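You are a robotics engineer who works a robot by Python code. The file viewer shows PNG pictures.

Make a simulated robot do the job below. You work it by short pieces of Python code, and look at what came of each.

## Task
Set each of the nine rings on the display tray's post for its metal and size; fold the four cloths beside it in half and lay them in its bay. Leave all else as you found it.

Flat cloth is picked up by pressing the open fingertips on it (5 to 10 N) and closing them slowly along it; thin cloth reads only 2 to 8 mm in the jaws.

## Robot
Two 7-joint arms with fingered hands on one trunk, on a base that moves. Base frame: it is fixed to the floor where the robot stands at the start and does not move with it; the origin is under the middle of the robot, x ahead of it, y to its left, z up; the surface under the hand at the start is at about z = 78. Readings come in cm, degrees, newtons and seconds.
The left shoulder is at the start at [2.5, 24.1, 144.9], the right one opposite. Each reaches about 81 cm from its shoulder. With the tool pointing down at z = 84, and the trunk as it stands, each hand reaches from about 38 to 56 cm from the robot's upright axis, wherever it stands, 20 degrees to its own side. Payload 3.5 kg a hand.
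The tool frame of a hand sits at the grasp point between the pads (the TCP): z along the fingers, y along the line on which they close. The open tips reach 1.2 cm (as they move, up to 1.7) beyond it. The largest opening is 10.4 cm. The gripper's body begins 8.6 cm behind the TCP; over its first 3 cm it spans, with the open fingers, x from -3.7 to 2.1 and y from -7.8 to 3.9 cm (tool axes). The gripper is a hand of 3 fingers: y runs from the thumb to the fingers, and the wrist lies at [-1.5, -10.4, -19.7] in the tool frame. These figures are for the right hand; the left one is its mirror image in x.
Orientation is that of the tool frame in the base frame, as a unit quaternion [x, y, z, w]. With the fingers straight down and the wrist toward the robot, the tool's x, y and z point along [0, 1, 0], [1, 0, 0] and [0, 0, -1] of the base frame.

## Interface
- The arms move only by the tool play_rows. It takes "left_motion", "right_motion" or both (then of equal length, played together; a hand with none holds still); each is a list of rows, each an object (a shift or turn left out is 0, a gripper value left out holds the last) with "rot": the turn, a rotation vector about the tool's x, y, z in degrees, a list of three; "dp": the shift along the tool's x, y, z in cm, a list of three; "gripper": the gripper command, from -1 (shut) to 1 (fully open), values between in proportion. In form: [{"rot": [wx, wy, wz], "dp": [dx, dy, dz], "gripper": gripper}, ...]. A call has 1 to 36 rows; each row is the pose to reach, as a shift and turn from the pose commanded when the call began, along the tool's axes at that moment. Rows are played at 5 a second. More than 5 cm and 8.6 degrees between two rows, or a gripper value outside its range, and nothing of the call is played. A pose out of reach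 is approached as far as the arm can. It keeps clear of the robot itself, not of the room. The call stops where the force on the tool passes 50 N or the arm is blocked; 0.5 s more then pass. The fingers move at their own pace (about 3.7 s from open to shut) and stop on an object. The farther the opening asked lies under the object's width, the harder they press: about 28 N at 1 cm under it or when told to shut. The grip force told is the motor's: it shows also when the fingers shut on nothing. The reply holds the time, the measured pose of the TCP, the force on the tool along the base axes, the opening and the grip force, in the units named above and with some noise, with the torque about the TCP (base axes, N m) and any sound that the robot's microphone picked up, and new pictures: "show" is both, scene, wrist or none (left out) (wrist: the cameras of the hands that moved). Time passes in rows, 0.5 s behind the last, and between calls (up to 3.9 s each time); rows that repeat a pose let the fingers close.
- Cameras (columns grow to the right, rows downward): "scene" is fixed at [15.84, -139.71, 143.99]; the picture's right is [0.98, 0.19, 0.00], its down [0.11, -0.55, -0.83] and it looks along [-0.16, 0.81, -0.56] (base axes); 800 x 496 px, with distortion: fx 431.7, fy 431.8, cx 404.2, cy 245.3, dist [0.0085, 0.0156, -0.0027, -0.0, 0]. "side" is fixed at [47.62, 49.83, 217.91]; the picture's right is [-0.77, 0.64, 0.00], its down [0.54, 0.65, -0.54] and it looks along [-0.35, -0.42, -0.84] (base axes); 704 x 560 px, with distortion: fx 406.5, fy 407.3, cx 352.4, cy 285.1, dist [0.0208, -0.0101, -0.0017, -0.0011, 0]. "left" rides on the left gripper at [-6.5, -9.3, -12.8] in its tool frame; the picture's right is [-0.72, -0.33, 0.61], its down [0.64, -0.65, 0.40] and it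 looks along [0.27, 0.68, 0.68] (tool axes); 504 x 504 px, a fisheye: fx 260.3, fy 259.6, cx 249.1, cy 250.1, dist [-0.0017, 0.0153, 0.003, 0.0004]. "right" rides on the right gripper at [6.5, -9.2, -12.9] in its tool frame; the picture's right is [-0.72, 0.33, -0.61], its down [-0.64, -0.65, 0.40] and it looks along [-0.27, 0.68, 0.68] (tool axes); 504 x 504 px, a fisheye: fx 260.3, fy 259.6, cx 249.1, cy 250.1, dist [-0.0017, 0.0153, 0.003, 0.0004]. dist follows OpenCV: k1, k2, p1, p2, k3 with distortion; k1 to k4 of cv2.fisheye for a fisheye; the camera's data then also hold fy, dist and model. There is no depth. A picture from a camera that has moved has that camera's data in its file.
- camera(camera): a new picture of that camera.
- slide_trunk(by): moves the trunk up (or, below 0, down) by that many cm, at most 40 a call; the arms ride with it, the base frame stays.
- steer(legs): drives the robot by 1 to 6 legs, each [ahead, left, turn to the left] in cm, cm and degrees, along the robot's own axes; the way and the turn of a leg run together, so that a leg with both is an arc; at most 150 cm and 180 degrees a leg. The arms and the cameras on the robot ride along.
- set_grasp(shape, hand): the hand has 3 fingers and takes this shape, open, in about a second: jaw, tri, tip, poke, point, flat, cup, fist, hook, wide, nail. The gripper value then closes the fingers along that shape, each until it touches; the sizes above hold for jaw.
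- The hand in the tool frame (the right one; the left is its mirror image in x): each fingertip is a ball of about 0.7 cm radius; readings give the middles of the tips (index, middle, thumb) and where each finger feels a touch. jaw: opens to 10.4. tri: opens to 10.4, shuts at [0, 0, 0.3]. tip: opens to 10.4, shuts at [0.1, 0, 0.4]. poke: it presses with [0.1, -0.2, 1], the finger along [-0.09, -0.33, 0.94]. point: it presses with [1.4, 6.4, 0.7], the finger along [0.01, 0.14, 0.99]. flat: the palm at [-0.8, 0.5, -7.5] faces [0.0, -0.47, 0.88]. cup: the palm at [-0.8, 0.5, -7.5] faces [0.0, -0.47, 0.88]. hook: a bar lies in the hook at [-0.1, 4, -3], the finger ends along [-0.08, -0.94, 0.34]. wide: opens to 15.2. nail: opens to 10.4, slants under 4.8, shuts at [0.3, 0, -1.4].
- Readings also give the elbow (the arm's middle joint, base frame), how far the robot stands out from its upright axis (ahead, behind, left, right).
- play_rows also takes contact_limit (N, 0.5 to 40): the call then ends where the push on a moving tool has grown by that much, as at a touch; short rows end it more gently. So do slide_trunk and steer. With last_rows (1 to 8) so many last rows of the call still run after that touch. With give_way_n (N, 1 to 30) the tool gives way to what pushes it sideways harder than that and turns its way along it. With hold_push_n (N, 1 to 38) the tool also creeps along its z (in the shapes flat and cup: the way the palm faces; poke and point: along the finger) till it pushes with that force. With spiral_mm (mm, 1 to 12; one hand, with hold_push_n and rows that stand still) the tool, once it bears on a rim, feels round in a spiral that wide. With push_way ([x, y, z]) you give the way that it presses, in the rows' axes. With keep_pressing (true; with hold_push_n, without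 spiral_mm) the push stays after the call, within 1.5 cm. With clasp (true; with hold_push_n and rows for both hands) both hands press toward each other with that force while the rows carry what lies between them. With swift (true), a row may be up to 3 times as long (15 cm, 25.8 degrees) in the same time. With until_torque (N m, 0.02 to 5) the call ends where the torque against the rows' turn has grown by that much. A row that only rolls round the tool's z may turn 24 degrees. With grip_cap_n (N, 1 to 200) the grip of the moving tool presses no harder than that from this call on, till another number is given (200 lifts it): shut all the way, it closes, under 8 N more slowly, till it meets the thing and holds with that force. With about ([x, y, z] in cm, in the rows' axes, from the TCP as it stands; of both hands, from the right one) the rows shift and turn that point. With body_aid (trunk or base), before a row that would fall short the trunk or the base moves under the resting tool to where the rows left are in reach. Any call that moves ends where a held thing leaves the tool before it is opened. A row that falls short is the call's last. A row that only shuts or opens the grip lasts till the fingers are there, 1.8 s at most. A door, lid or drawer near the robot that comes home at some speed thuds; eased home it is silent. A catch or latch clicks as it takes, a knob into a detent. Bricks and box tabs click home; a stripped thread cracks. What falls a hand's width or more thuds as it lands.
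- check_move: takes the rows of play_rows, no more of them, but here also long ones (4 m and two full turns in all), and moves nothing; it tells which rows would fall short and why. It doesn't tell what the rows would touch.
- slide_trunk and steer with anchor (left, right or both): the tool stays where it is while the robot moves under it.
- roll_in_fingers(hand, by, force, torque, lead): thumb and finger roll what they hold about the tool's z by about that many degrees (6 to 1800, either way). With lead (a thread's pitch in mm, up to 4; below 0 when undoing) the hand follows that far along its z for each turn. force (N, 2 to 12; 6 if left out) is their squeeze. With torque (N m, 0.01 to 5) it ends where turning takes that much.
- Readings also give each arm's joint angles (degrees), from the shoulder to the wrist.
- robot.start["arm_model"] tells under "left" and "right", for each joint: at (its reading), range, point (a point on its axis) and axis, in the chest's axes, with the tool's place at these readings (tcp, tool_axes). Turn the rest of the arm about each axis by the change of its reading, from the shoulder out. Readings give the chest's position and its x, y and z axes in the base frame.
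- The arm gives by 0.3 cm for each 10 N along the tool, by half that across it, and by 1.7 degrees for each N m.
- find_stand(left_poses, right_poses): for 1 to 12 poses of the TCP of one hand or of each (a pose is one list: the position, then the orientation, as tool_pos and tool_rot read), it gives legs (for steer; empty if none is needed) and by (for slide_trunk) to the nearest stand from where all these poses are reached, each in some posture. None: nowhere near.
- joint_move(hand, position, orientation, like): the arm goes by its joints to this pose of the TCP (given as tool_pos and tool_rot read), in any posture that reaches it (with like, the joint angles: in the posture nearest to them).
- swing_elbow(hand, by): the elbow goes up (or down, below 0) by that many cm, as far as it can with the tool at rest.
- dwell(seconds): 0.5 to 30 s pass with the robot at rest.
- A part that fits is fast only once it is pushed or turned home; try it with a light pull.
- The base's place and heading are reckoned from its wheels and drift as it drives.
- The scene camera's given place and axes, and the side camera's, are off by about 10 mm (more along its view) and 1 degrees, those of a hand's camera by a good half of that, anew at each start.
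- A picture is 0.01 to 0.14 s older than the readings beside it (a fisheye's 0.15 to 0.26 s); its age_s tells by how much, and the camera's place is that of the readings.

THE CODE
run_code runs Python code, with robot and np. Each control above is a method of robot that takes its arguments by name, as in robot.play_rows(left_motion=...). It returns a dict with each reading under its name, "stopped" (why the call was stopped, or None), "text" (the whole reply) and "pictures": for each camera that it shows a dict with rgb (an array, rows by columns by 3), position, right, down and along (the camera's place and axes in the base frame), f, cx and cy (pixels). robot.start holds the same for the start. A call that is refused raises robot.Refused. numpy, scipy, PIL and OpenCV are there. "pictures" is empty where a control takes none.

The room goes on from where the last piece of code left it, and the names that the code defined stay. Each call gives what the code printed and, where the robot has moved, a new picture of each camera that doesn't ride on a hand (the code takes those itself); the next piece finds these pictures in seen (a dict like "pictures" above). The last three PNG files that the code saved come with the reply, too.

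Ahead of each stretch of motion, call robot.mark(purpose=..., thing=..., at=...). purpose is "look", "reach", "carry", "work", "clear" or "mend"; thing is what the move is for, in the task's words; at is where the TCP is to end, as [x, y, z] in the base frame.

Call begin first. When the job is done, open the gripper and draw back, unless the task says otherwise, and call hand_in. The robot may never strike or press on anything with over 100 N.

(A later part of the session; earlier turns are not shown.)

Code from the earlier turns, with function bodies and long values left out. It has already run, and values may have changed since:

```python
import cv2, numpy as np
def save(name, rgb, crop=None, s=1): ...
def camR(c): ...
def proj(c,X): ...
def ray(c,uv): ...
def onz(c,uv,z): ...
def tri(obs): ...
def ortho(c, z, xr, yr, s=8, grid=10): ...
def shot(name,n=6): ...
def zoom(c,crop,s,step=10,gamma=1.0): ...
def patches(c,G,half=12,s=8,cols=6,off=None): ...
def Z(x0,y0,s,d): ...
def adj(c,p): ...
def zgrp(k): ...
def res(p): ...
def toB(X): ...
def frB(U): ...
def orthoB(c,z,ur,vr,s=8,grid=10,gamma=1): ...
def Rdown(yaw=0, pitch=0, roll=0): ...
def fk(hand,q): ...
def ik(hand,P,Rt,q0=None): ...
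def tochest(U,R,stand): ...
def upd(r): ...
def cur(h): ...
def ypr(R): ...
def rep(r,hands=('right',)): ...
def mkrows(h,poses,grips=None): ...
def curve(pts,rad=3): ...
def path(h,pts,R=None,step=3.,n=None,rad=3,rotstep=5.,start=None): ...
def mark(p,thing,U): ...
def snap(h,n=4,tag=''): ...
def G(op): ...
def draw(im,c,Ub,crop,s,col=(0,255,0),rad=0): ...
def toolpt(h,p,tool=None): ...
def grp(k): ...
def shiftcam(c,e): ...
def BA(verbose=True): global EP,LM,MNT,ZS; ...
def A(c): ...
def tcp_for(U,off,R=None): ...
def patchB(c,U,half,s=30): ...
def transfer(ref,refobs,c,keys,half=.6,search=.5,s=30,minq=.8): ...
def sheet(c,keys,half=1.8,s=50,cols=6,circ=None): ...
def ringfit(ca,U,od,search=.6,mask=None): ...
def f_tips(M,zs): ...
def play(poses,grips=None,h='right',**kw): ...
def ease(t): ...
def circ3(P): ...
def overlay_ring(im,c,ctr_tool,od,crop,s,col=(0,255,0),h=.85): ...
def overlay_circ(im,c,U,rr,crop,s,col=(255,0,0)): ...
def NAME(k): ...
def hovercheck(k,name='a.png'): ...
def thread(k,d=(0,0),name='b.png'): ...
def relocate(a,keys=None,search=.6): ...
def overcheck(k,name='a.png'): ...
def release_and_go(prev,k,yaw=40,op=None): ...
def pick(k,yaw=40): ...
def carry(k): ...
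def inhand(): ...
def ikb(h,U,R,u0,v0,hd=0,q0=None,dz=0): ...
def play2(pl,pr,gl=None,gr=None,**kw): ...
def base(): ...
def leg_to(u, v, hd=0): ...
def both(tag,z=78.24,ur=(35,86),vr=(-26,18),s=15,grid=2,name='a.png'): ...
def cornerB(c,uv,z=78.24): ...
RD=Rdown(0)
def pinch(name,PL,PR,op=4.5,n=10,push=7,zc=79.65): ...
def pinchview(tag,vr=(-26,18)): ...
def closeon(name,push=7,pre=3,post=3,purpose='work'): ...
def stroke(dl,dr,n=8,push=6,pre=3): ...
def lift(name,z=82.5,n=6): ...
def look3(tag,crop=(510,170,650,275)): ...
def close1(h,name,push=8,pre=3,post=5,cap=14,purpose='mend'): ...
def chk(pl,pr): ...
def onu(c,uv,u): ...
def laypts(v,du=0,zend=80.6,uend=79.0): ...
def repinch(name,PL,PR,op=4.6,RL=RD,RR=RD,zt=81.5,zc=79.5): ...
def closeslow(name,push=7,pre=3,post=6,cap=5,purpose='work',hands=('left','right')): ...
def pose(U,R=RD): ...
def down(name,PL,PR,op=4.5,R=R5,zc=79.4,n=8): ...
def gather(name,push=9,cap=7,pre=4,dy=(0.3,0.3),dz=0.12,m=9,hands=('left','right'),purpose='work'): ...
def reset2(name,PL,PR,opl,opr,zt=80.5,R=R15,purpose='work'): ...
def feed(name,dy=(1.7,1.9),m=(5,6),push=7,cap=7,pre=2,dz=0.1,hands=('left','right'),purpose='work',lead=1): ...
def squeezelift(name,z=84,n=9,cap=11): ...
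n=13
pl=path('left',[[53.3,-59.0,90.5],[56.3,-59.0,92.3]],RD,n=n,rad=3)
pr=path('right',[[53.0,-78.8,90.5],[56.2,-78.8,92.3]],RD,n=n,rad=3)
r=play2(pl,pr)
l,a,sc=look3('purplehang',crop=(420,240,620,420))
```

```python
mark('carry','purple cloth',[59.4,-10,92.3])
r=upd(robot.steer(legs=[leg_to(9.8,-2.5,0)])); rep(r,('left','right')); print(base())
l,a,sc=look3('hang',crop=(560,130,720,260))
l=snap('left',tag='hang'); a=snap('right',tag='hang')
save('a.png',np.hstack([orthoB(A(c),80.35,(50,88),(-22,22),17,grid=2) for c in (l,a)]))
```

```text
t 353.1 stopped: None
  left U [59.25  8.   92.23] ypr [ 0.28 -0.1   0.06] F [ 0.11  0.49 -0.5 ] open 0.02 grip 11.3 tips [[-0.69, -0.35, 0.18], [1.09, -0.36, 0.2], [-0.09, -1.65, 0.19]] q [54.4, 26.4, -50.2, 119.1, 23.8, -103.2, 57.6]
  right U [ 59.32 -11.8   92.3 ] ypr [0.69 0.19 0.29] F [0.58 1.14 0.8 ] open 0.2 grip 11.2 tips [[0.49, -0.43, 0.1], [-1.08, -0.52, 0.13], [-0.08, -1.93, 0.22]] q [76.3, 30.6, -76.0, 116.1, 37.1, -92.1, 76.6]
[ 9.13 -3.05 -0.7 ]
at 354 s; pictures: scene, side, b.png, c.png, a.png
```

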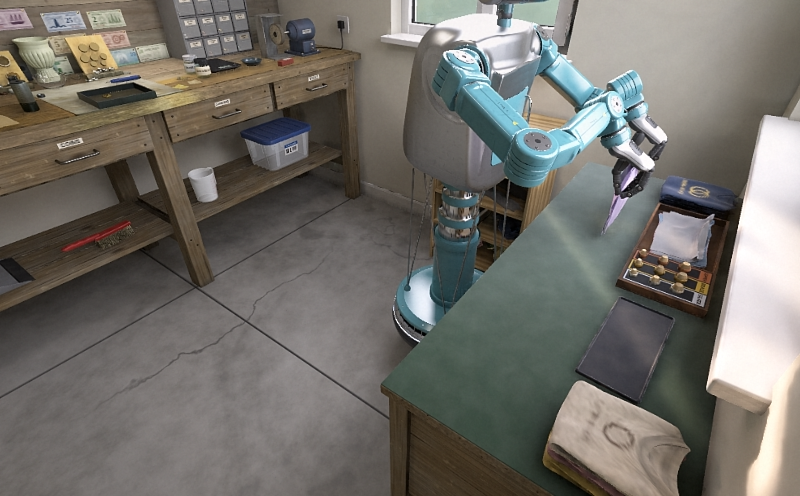

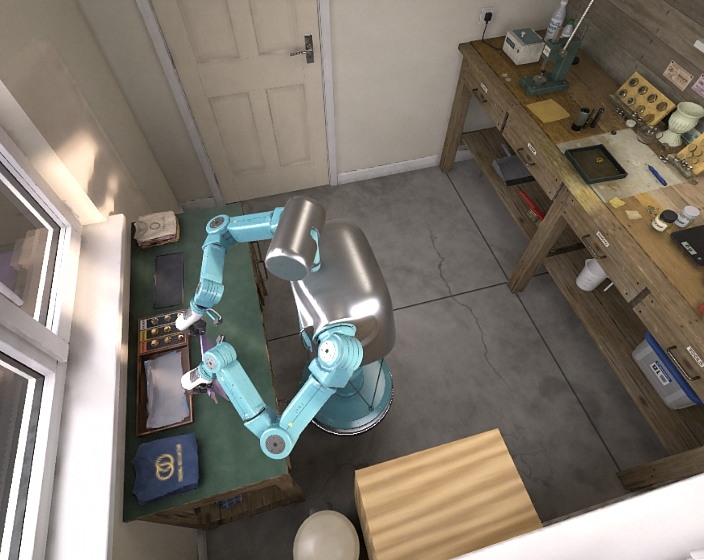

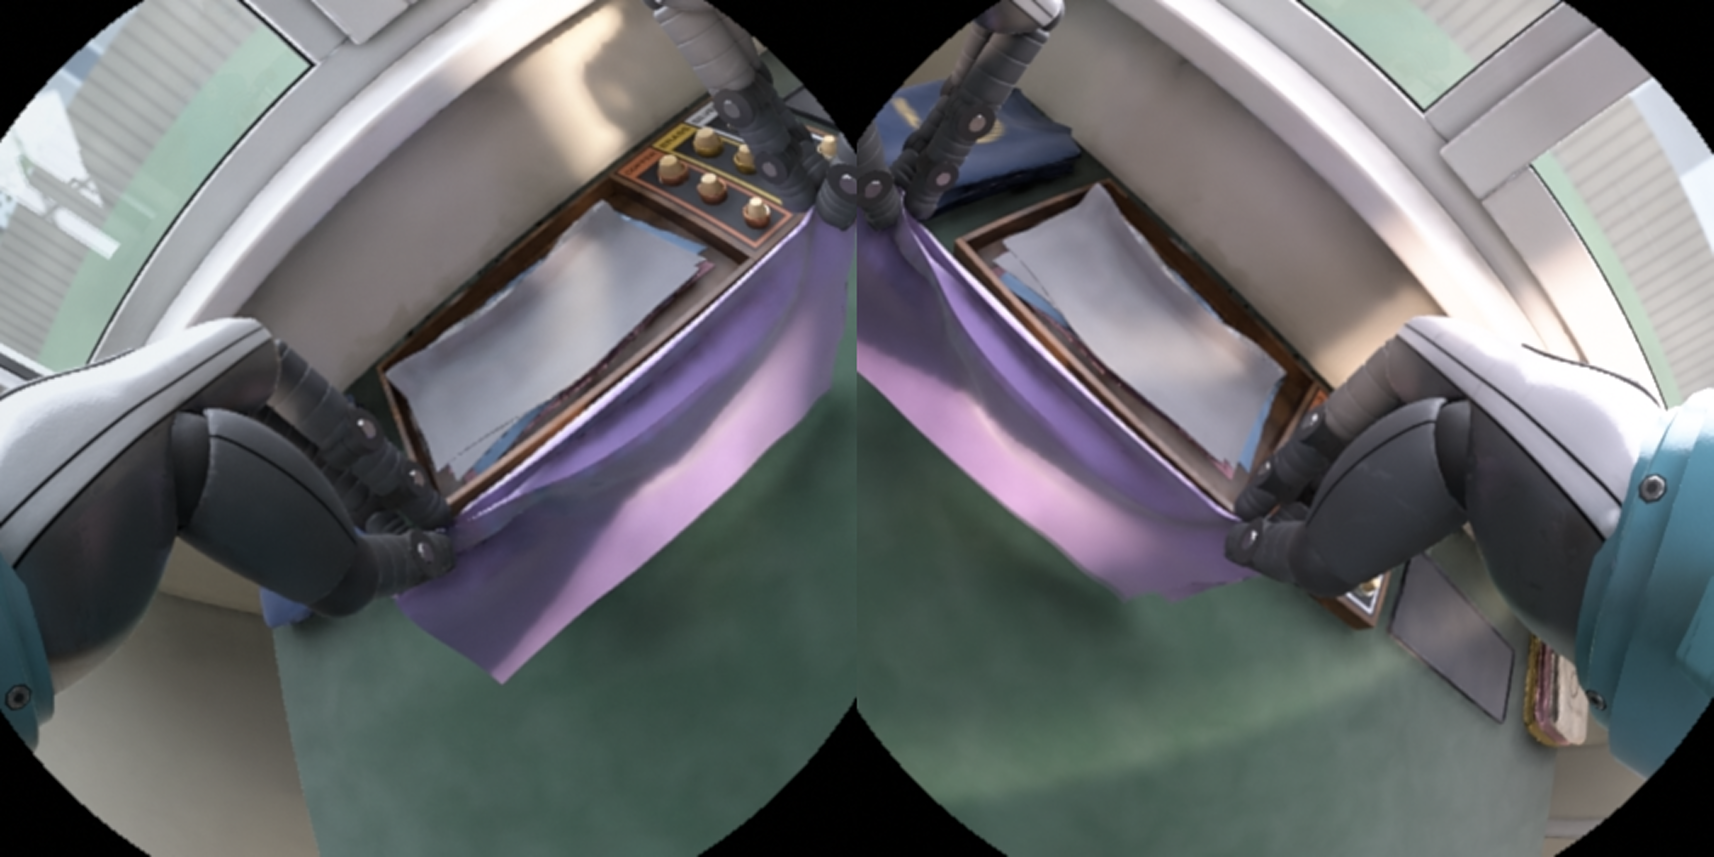

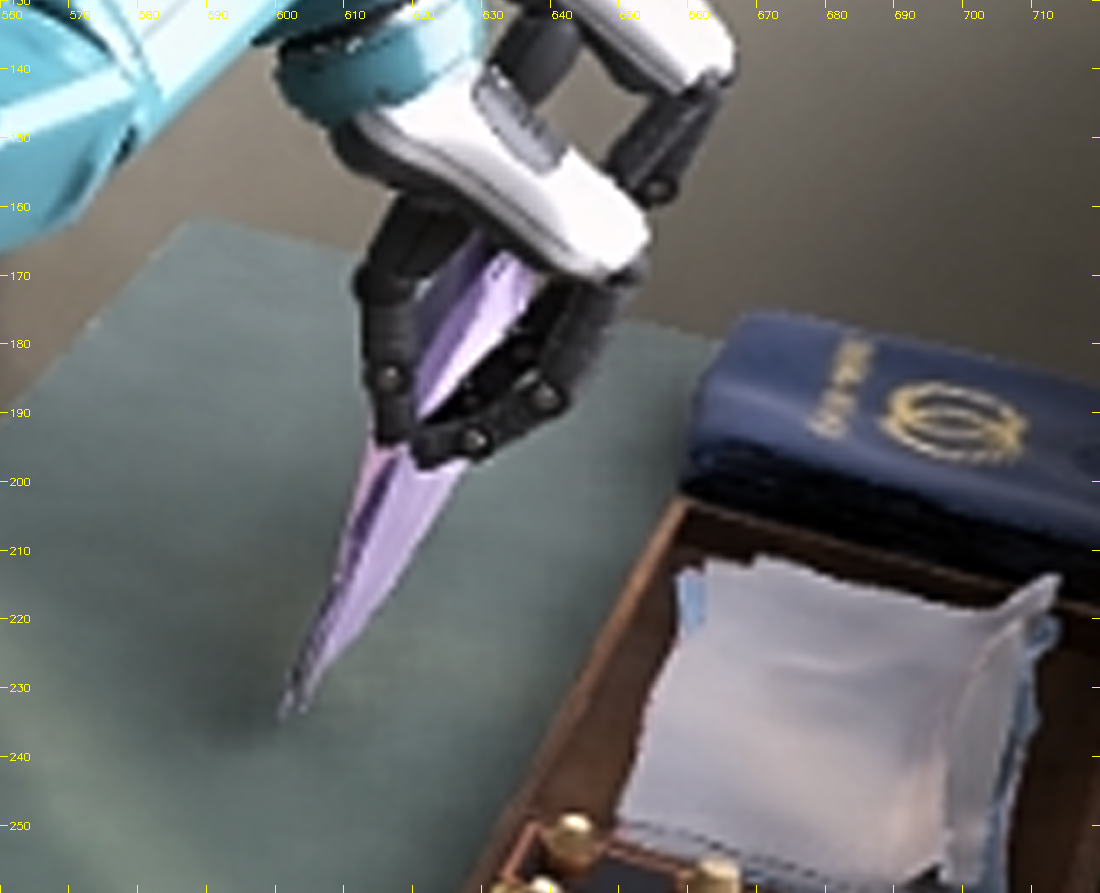

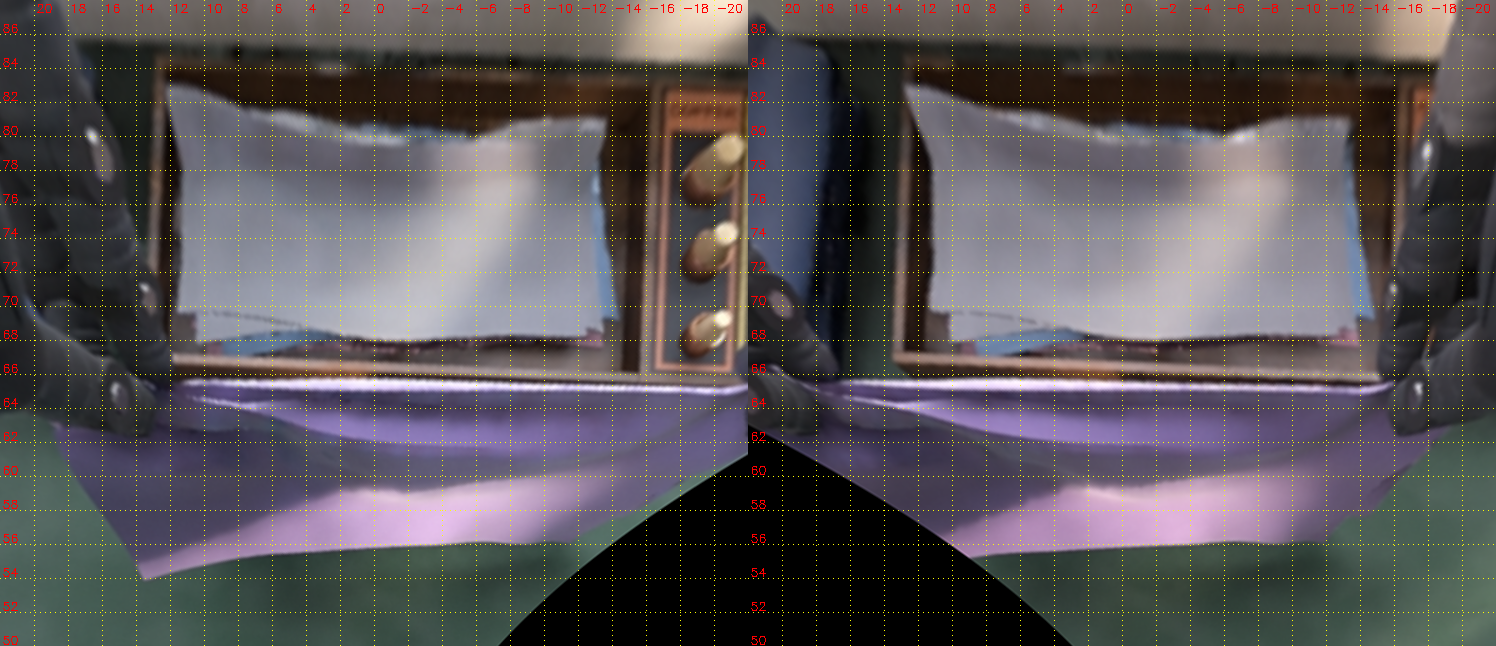

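```python
sc=shot('scene',10); sc['name']='scene'; sd=shot('side',10); sd['name']='side'
save('b.png',np.hstack([zoom(l,(420,160,504,280),6,gamma=0.8),zoom(a,(130,290,250,410),6,gamma=0.8)]))
save('c.png',zoom(sd,(180,320,250,420),9,gamma=0.8))
X,e=tri([(A(l),(831/1.7,391/1.7)),(A(a),(1127/1.7-504,601/1.7))]); print('near right',toB(X),e)
for z in (79,80,81,82): print(z,'near left',cornerB(l,(502/1.7,684/1.7),z),'near right',cornerB(a,(1127/1.7-504,601/1.7),z),'far right',cornerB(a,(1172/1.7-504,601/1.7),z))
```

```text
near right [ 56.57 -12.71  77.68] [array([-0.5, -0.7]), array([-0.5,  0.6])]
79 near left [54.05 14.22 79.  ] near right [ 56.32 -12.39  79.  ] far right [ 58.05 -14.94  79.  ]
80 near left [53.89 13.71 80.  ] near right [ 56.07 -12.14  80.  ] far right [ 57.73 -14.6   80.  ]
81 near left [53.74 13.19 81.  ] near right [ 55.81 -11.89  81.  ] far right [ 57.41 -14.25  81.  ]
82 near left [53.58 12.68 82.  ] near right [ 55.55 -11.64  82.  ] far right [ 57.09 -13.91  82.  ]
at 354 s; pictures: b.png, c.png
```

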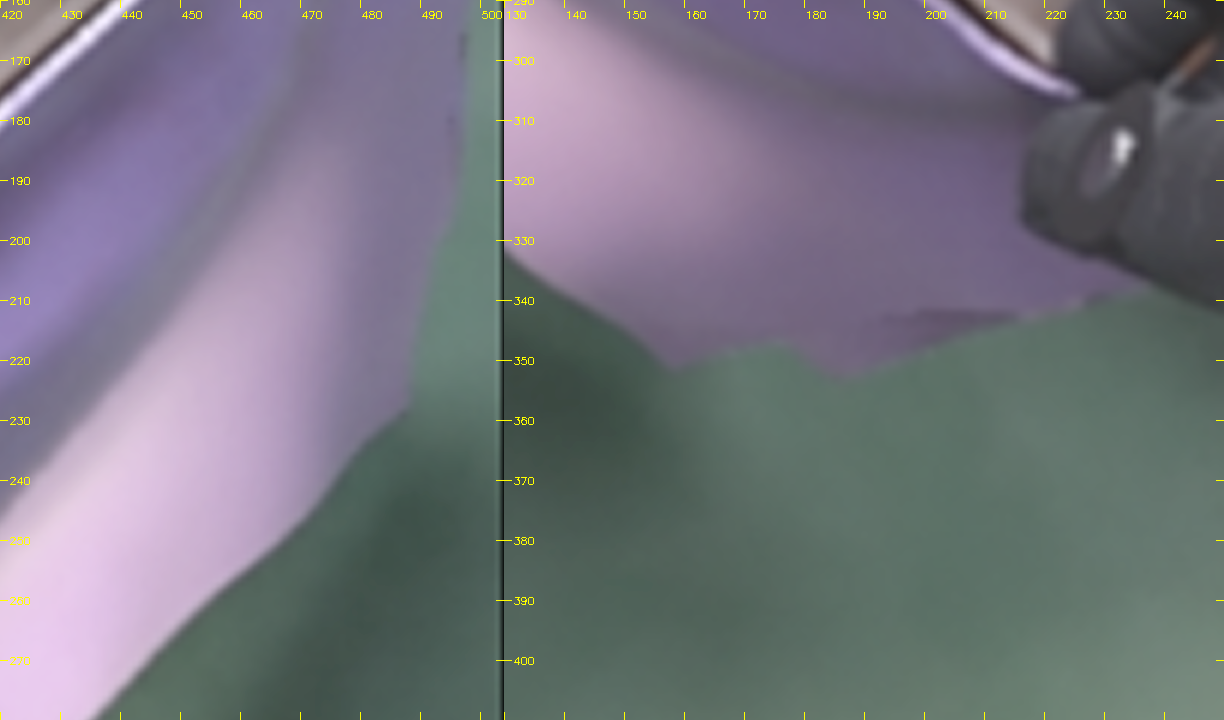

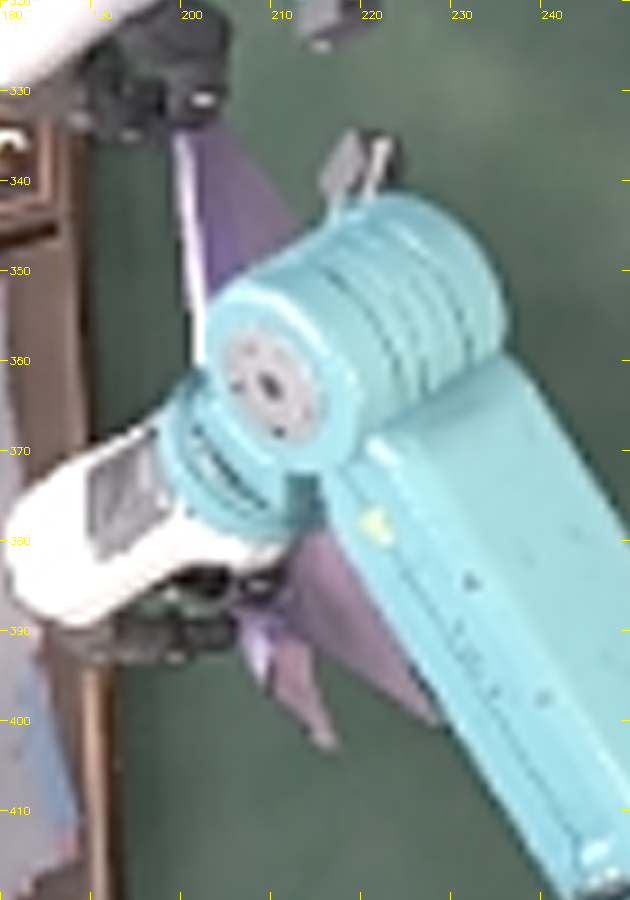

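```python
RL=Rdown(-2.5,8)
def laypts2(uend,vend,zend):
    return [[uend-du,vend+0.044*du,z] for du,z in ((14,90.3),(8.7,87.0),(4,83.8),(0,zend))]
mark('carry','purple cloth',[80.6,-12.85,82.0])
n=24
pl=path('left',laypts2(81.2,6.95,82.0),RL,n=n,rad=3); pr=path('right',laypts2(80.6,-12.85,82.0),RL,n=n,rad=3)
r=chk(pl,pr)
if 'every row is in reach' in r['text']:
    r=play2(pl,pr); rep(r,('left','right'))
    l,a,sc=look3('laid',crop=(600,170,760,300))
    both('laid',z=79.8,ur=(58,88),vr=(-24,20),s=17)
```

```text
every row is in reach
left fingertips at the last pose, as now bent (base frame): [[76.3, -27.4, 81.8], [77.1, -25.8, 81.8], [75.4, -26.2, 81.6]]
right fingertips at the last pose, as now bent (base frame): [[68.0, -44.1, 81.8], [67.3, -45.5, 81.7], [66.6, -43.9, 81.5]]
t 359.0 stopped: None
  left U [81.17  6.98 82.01] ypr [-2.27  8.03 -0.11] F [-0.3   0.42 -0.7 ] open 0.02 grip 11.1 tips [[-0.69, -0.35, 0.18], [1.09, -0.36, 0.2], [-0.09, -1.65, 0.19]] q [65.8, 5.8, -52.0, 46.9, 18.2, -50.3, 38.3]
  right U [ 80.59 -12.82  82.06] ypr [-2.6   8.04  0.17] F [0.54 1.23 1.  ] open 0.2 grip 10.9 tips [[0.49, -0.43, 0.1], [-1.08, -0.52, 0.13], [-0.08, -1.93, 0.22]] q [74.5, 7.5, -77.0, 46.7, 29.0, -49.5, 57.4]
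at 359 s; pictures: scene, side, b.png, c.png, a.png
```

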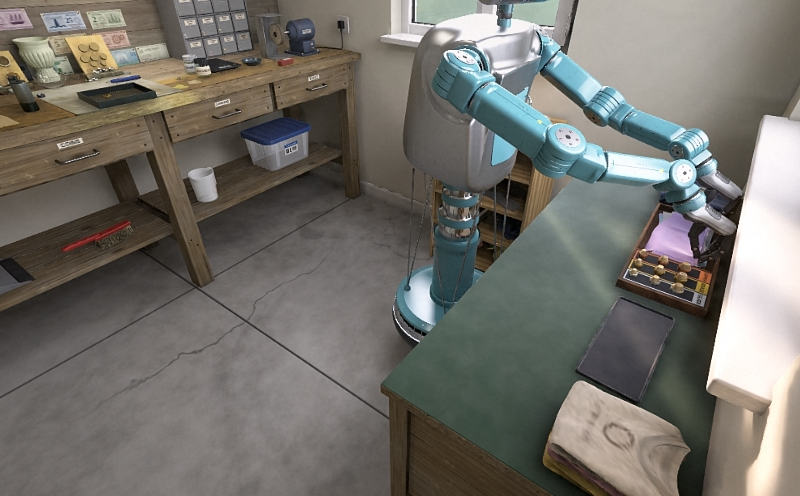

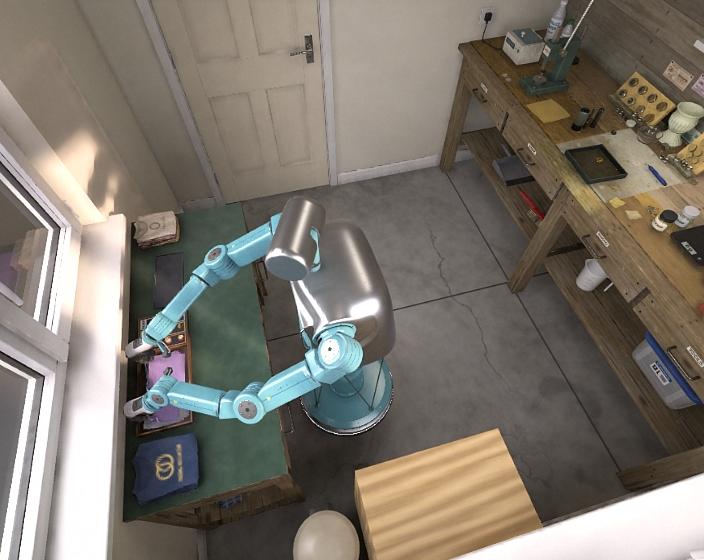

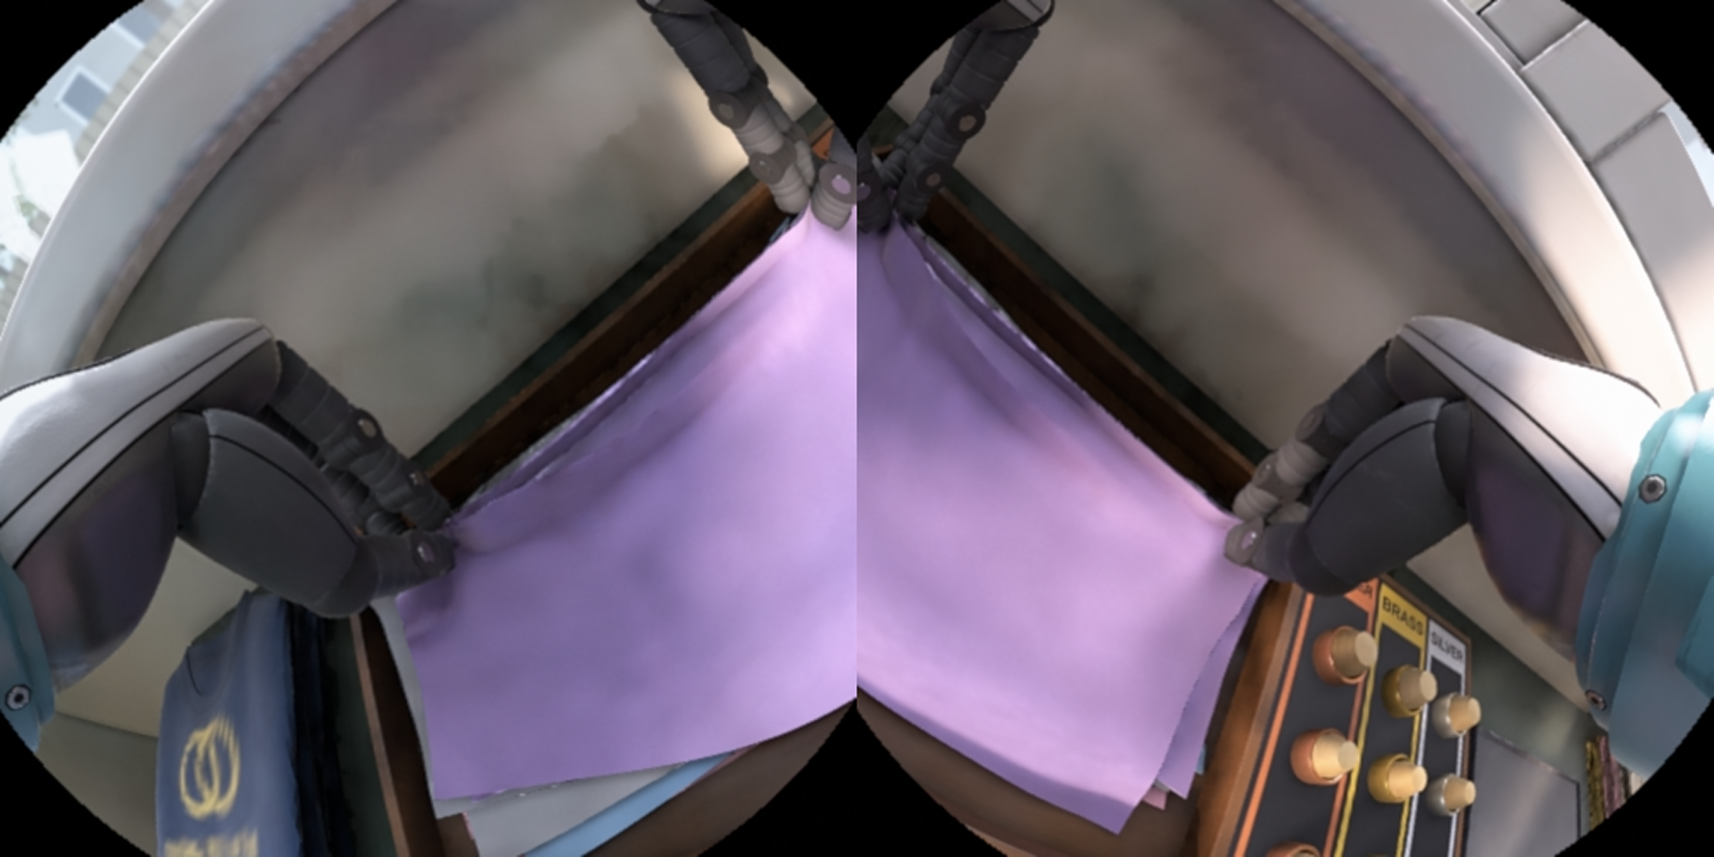

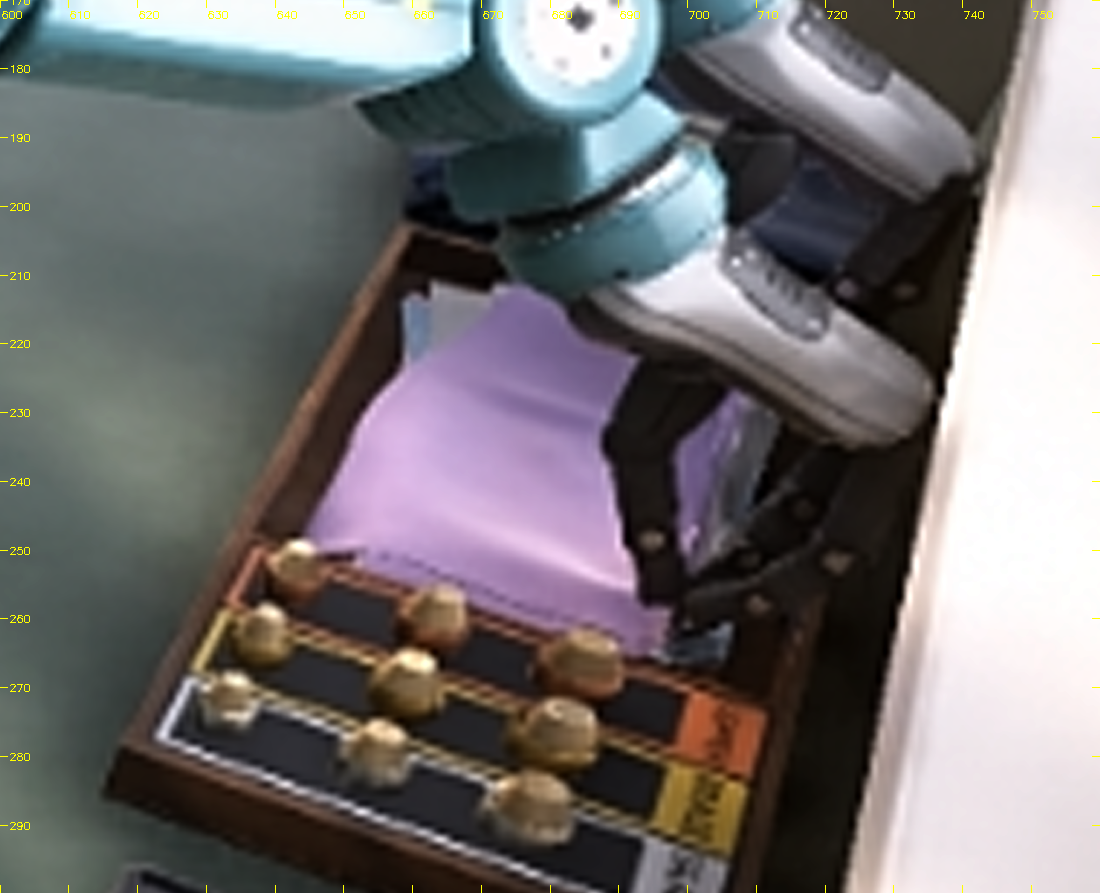

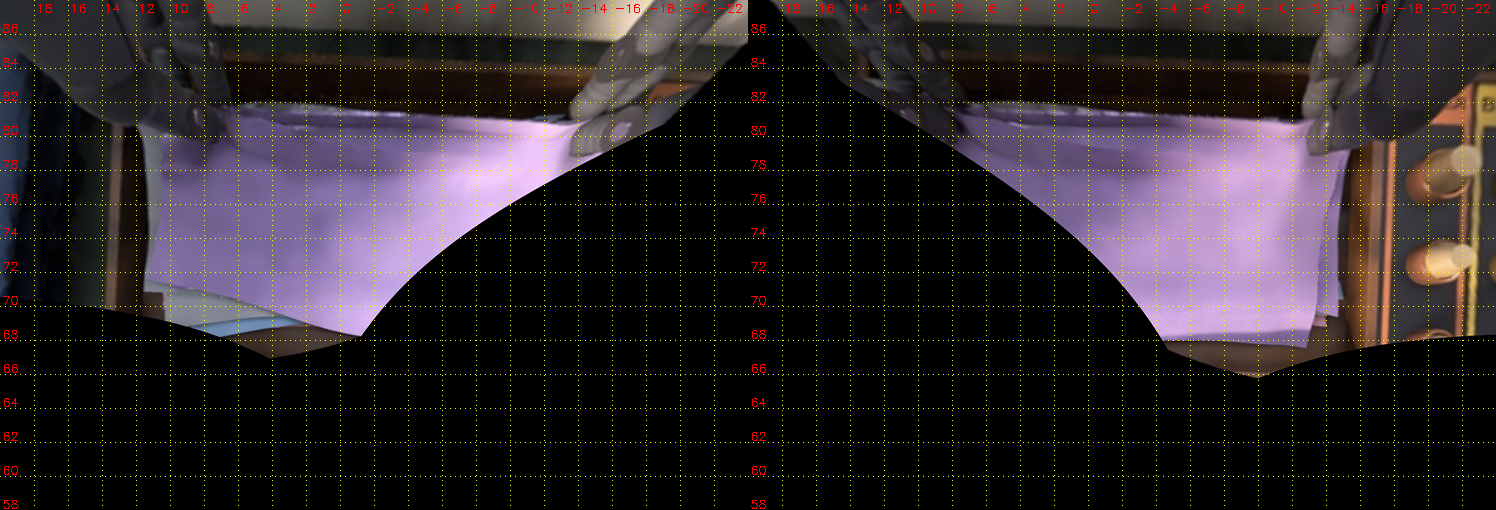

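```python
UL,_=cur('left'); UR,_=cur('right')
mark('clear','purple cloth',[UR[0],UR[1],82.4])
n=6
r=play2(path('left',[[UL[0],UL[1],82.4]],RL,n=n),path('right',[[UR[0],UR[1],82.4]],RL,n=n),[G(3.0)]*n,[G(3.0)]*n); rep(r,('left','right'))
l,a,sc=look3('released',crop=(600,170,760,300))
both('laid',z=79.8,ur=(58,88),vr=(-24,20),s=17)
```

```text
t 361.4 stopped: None
  left U [81.15  6.93 82.45] ypr [-2.94  8.12 -0.13] F [ 0.53  1.01 -1.  ] open 2.87 grip 0.1 tips [[-0.61, 2.15, 0.41], [1.09, 2.14, 0.38], [0.0, -2.36, 0.23]] q [65.9, 6.2, -51.9, 47.9, 18.8, -50.9, 37.5]
  right U [ 80.54 -12.79  82.38] ypr [-2.6   8.04  0.17] F [0.57 0.69 0.8 ] open 3.03 grip 0.1 tips [[0.6, 2.19, 0.38], [-1.14, 2.19, 0.43], [0.03, -2.26, 0.35]] q [74.7, 7.8, -76.9, 47.5, 29.1, -50.1, 57.4]
at 361 s; pictures: scene, side, b.png, c.png, a.png
```

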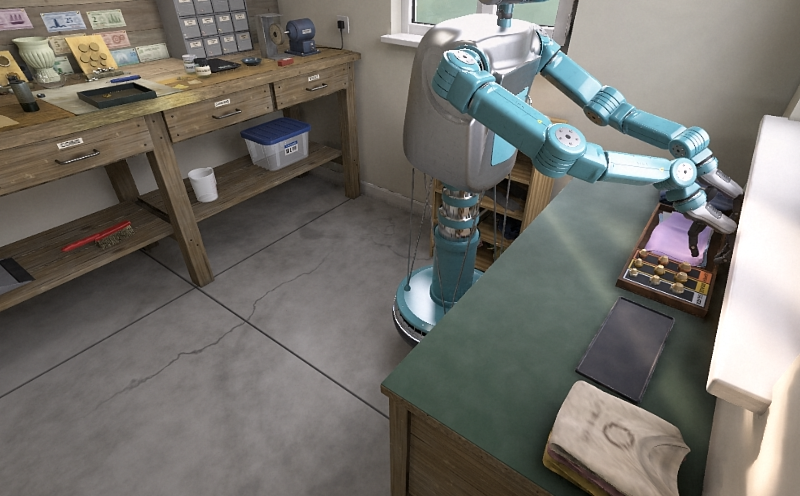

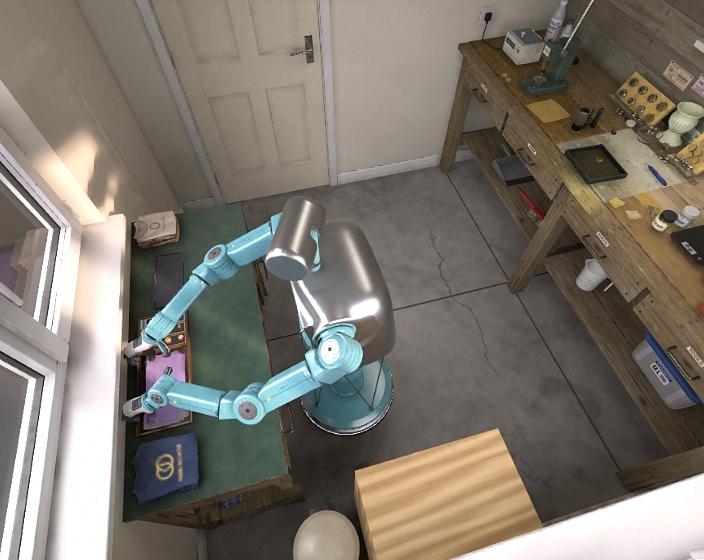

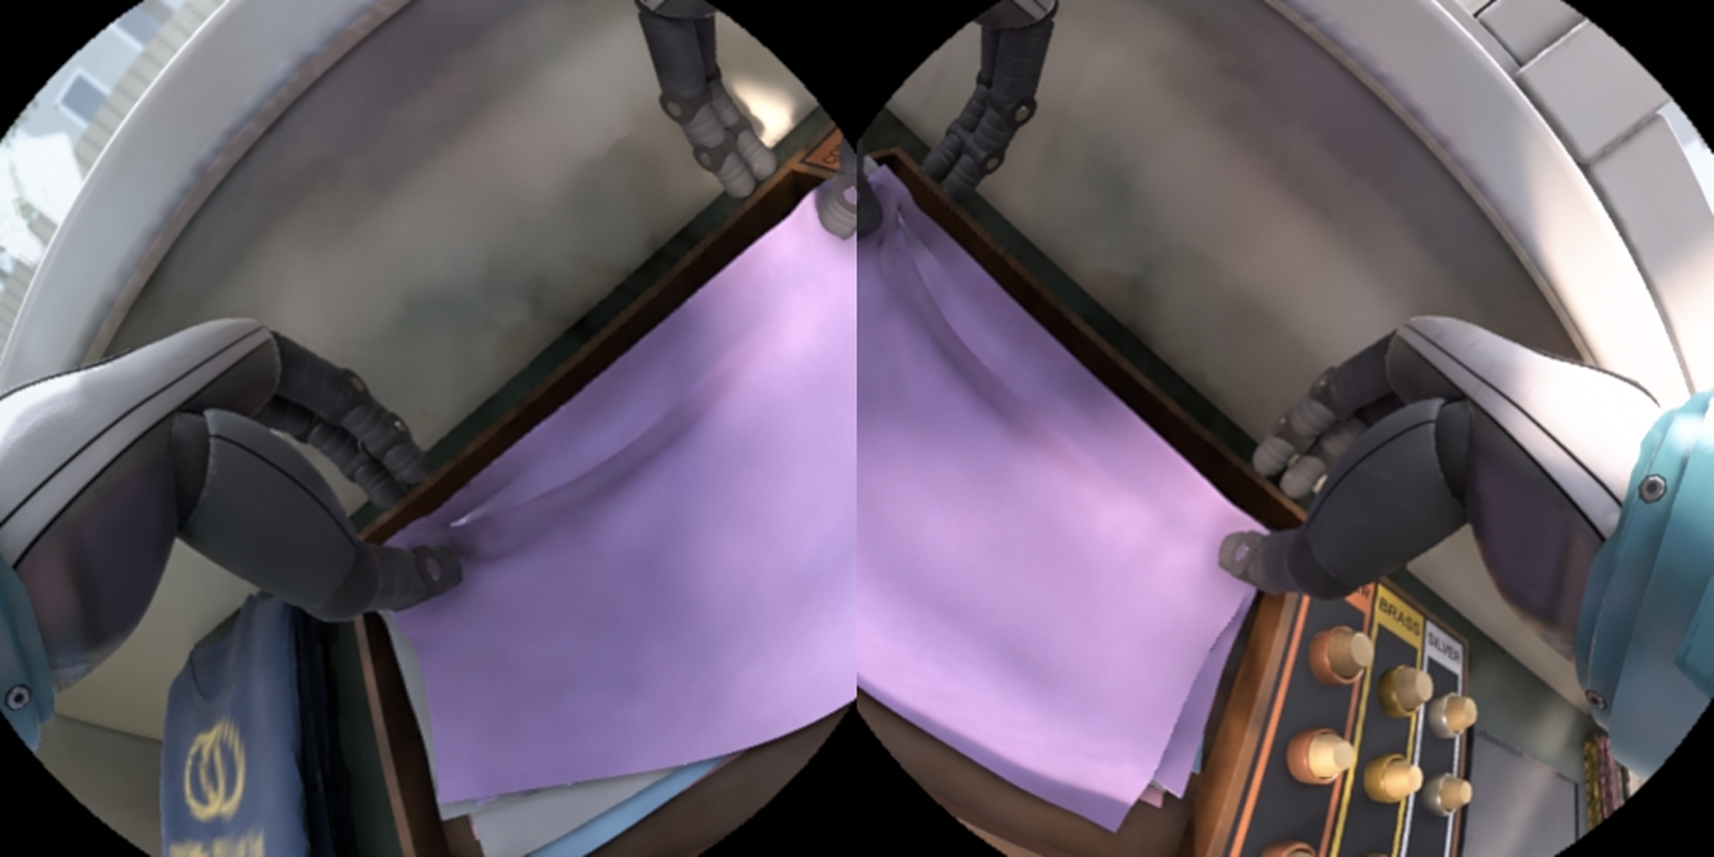

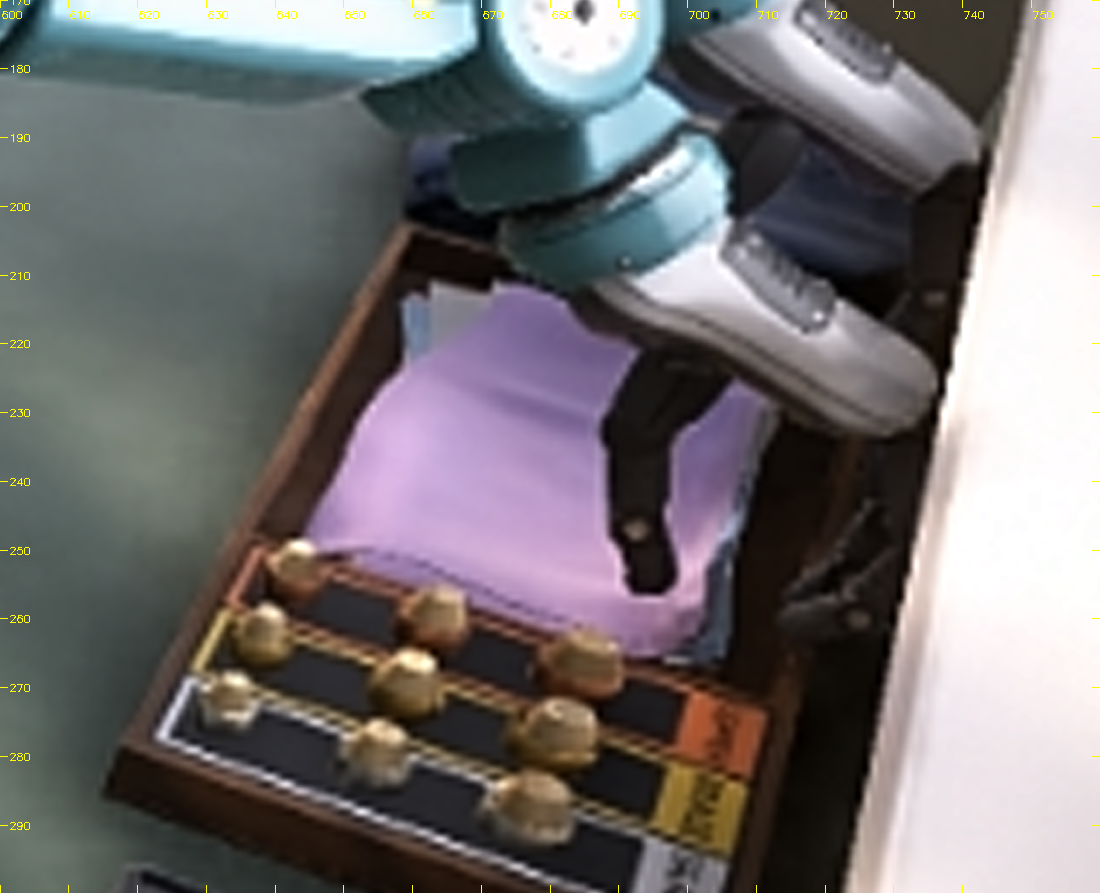

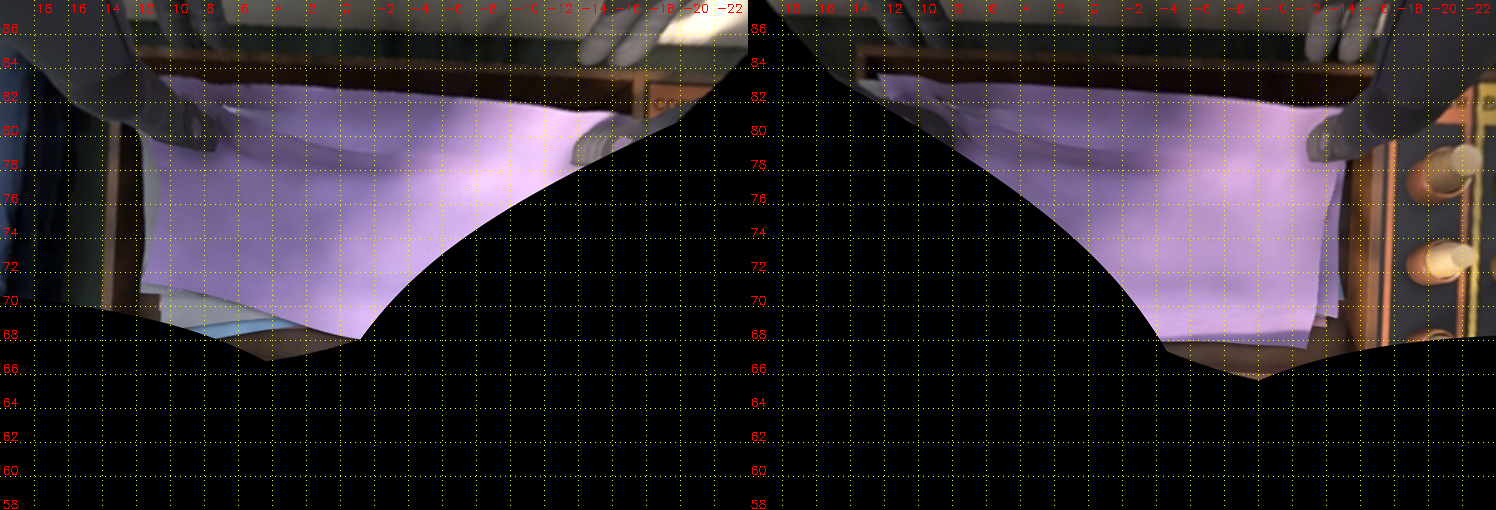

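```python
UL,_=cur('left'); UR,_=cur('right')
mark('clear','purple cloth',[58,-15,91])
n=17
RE=Rdown(-2.5,8)
pl=path('left',[[UL[0]-1.2,UL[1],85.4],[70,8,87.5],[58,10,91]],RE,n=n,rad=2)
pr=path('right',[[UR[0]-1.2,UR[1],85.4],[69,-13,87.5],[57,-15,91]],RE,n=n,rad=2)
g=[None]*6+[1.0]*(n-6)
r=play2(pl,pr,g,g); rep(r,('left','right'))
l=snap('left',n=8,tag='final'); a=snap('right',n=8,tag='final')
l=snap('left',n=8,tag='final'); a=snap('right',n=8,tag='final')
save('b.png',np.hstack([l['rgb'],a['rgb']]),s=1.7)
save('a.png',np.hstack([orthoB(A(c),80.35,(60,88),(-34,18),15,grid=2,gamma=0.8) for c in (l,a)]))
sc=shot('scene',12); sc['name']='scene'; sd=shot('side',12); sd['name']='side'
save('c.png',np.hstack([zoom(sc,(605,190,745,325),6,gamma=0.9),zoom(sd,(125,302,210,437),6,gamma=0.9)]))
```

```text
t 365.0 stopped: None
  left U [58.07  9.98 91.  ] ypr [-2.29  8.11  0.24] F [ 0.47  0.65 -0.8 ] open 10.35 grip 0.0 tips [[-0.64, 5.83, 0.35], [1.09, 5.88, 0.49], [0.04, -5.89, 0.23]] q [47.5, 33.7, -51.5, 127.6, 15.6, -95.4, 57.8]
  right U [ 57.08 -15.02  91.01] ypr [-2.59  7.77 -0.07] F [0.57 0.92 0.1 ] open 10.17 grip 0.0 tips [[0.57, 5.71, 0.24], [-1.07, 6.0, 0.41], [0.08, -6.0, 0.15]] q [70.5, 37.2, -78.3, 127.3, 23.8, -94.8, 82.7]
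at 365 s; pictures: scene, side, b.png, a.png, c.png
```

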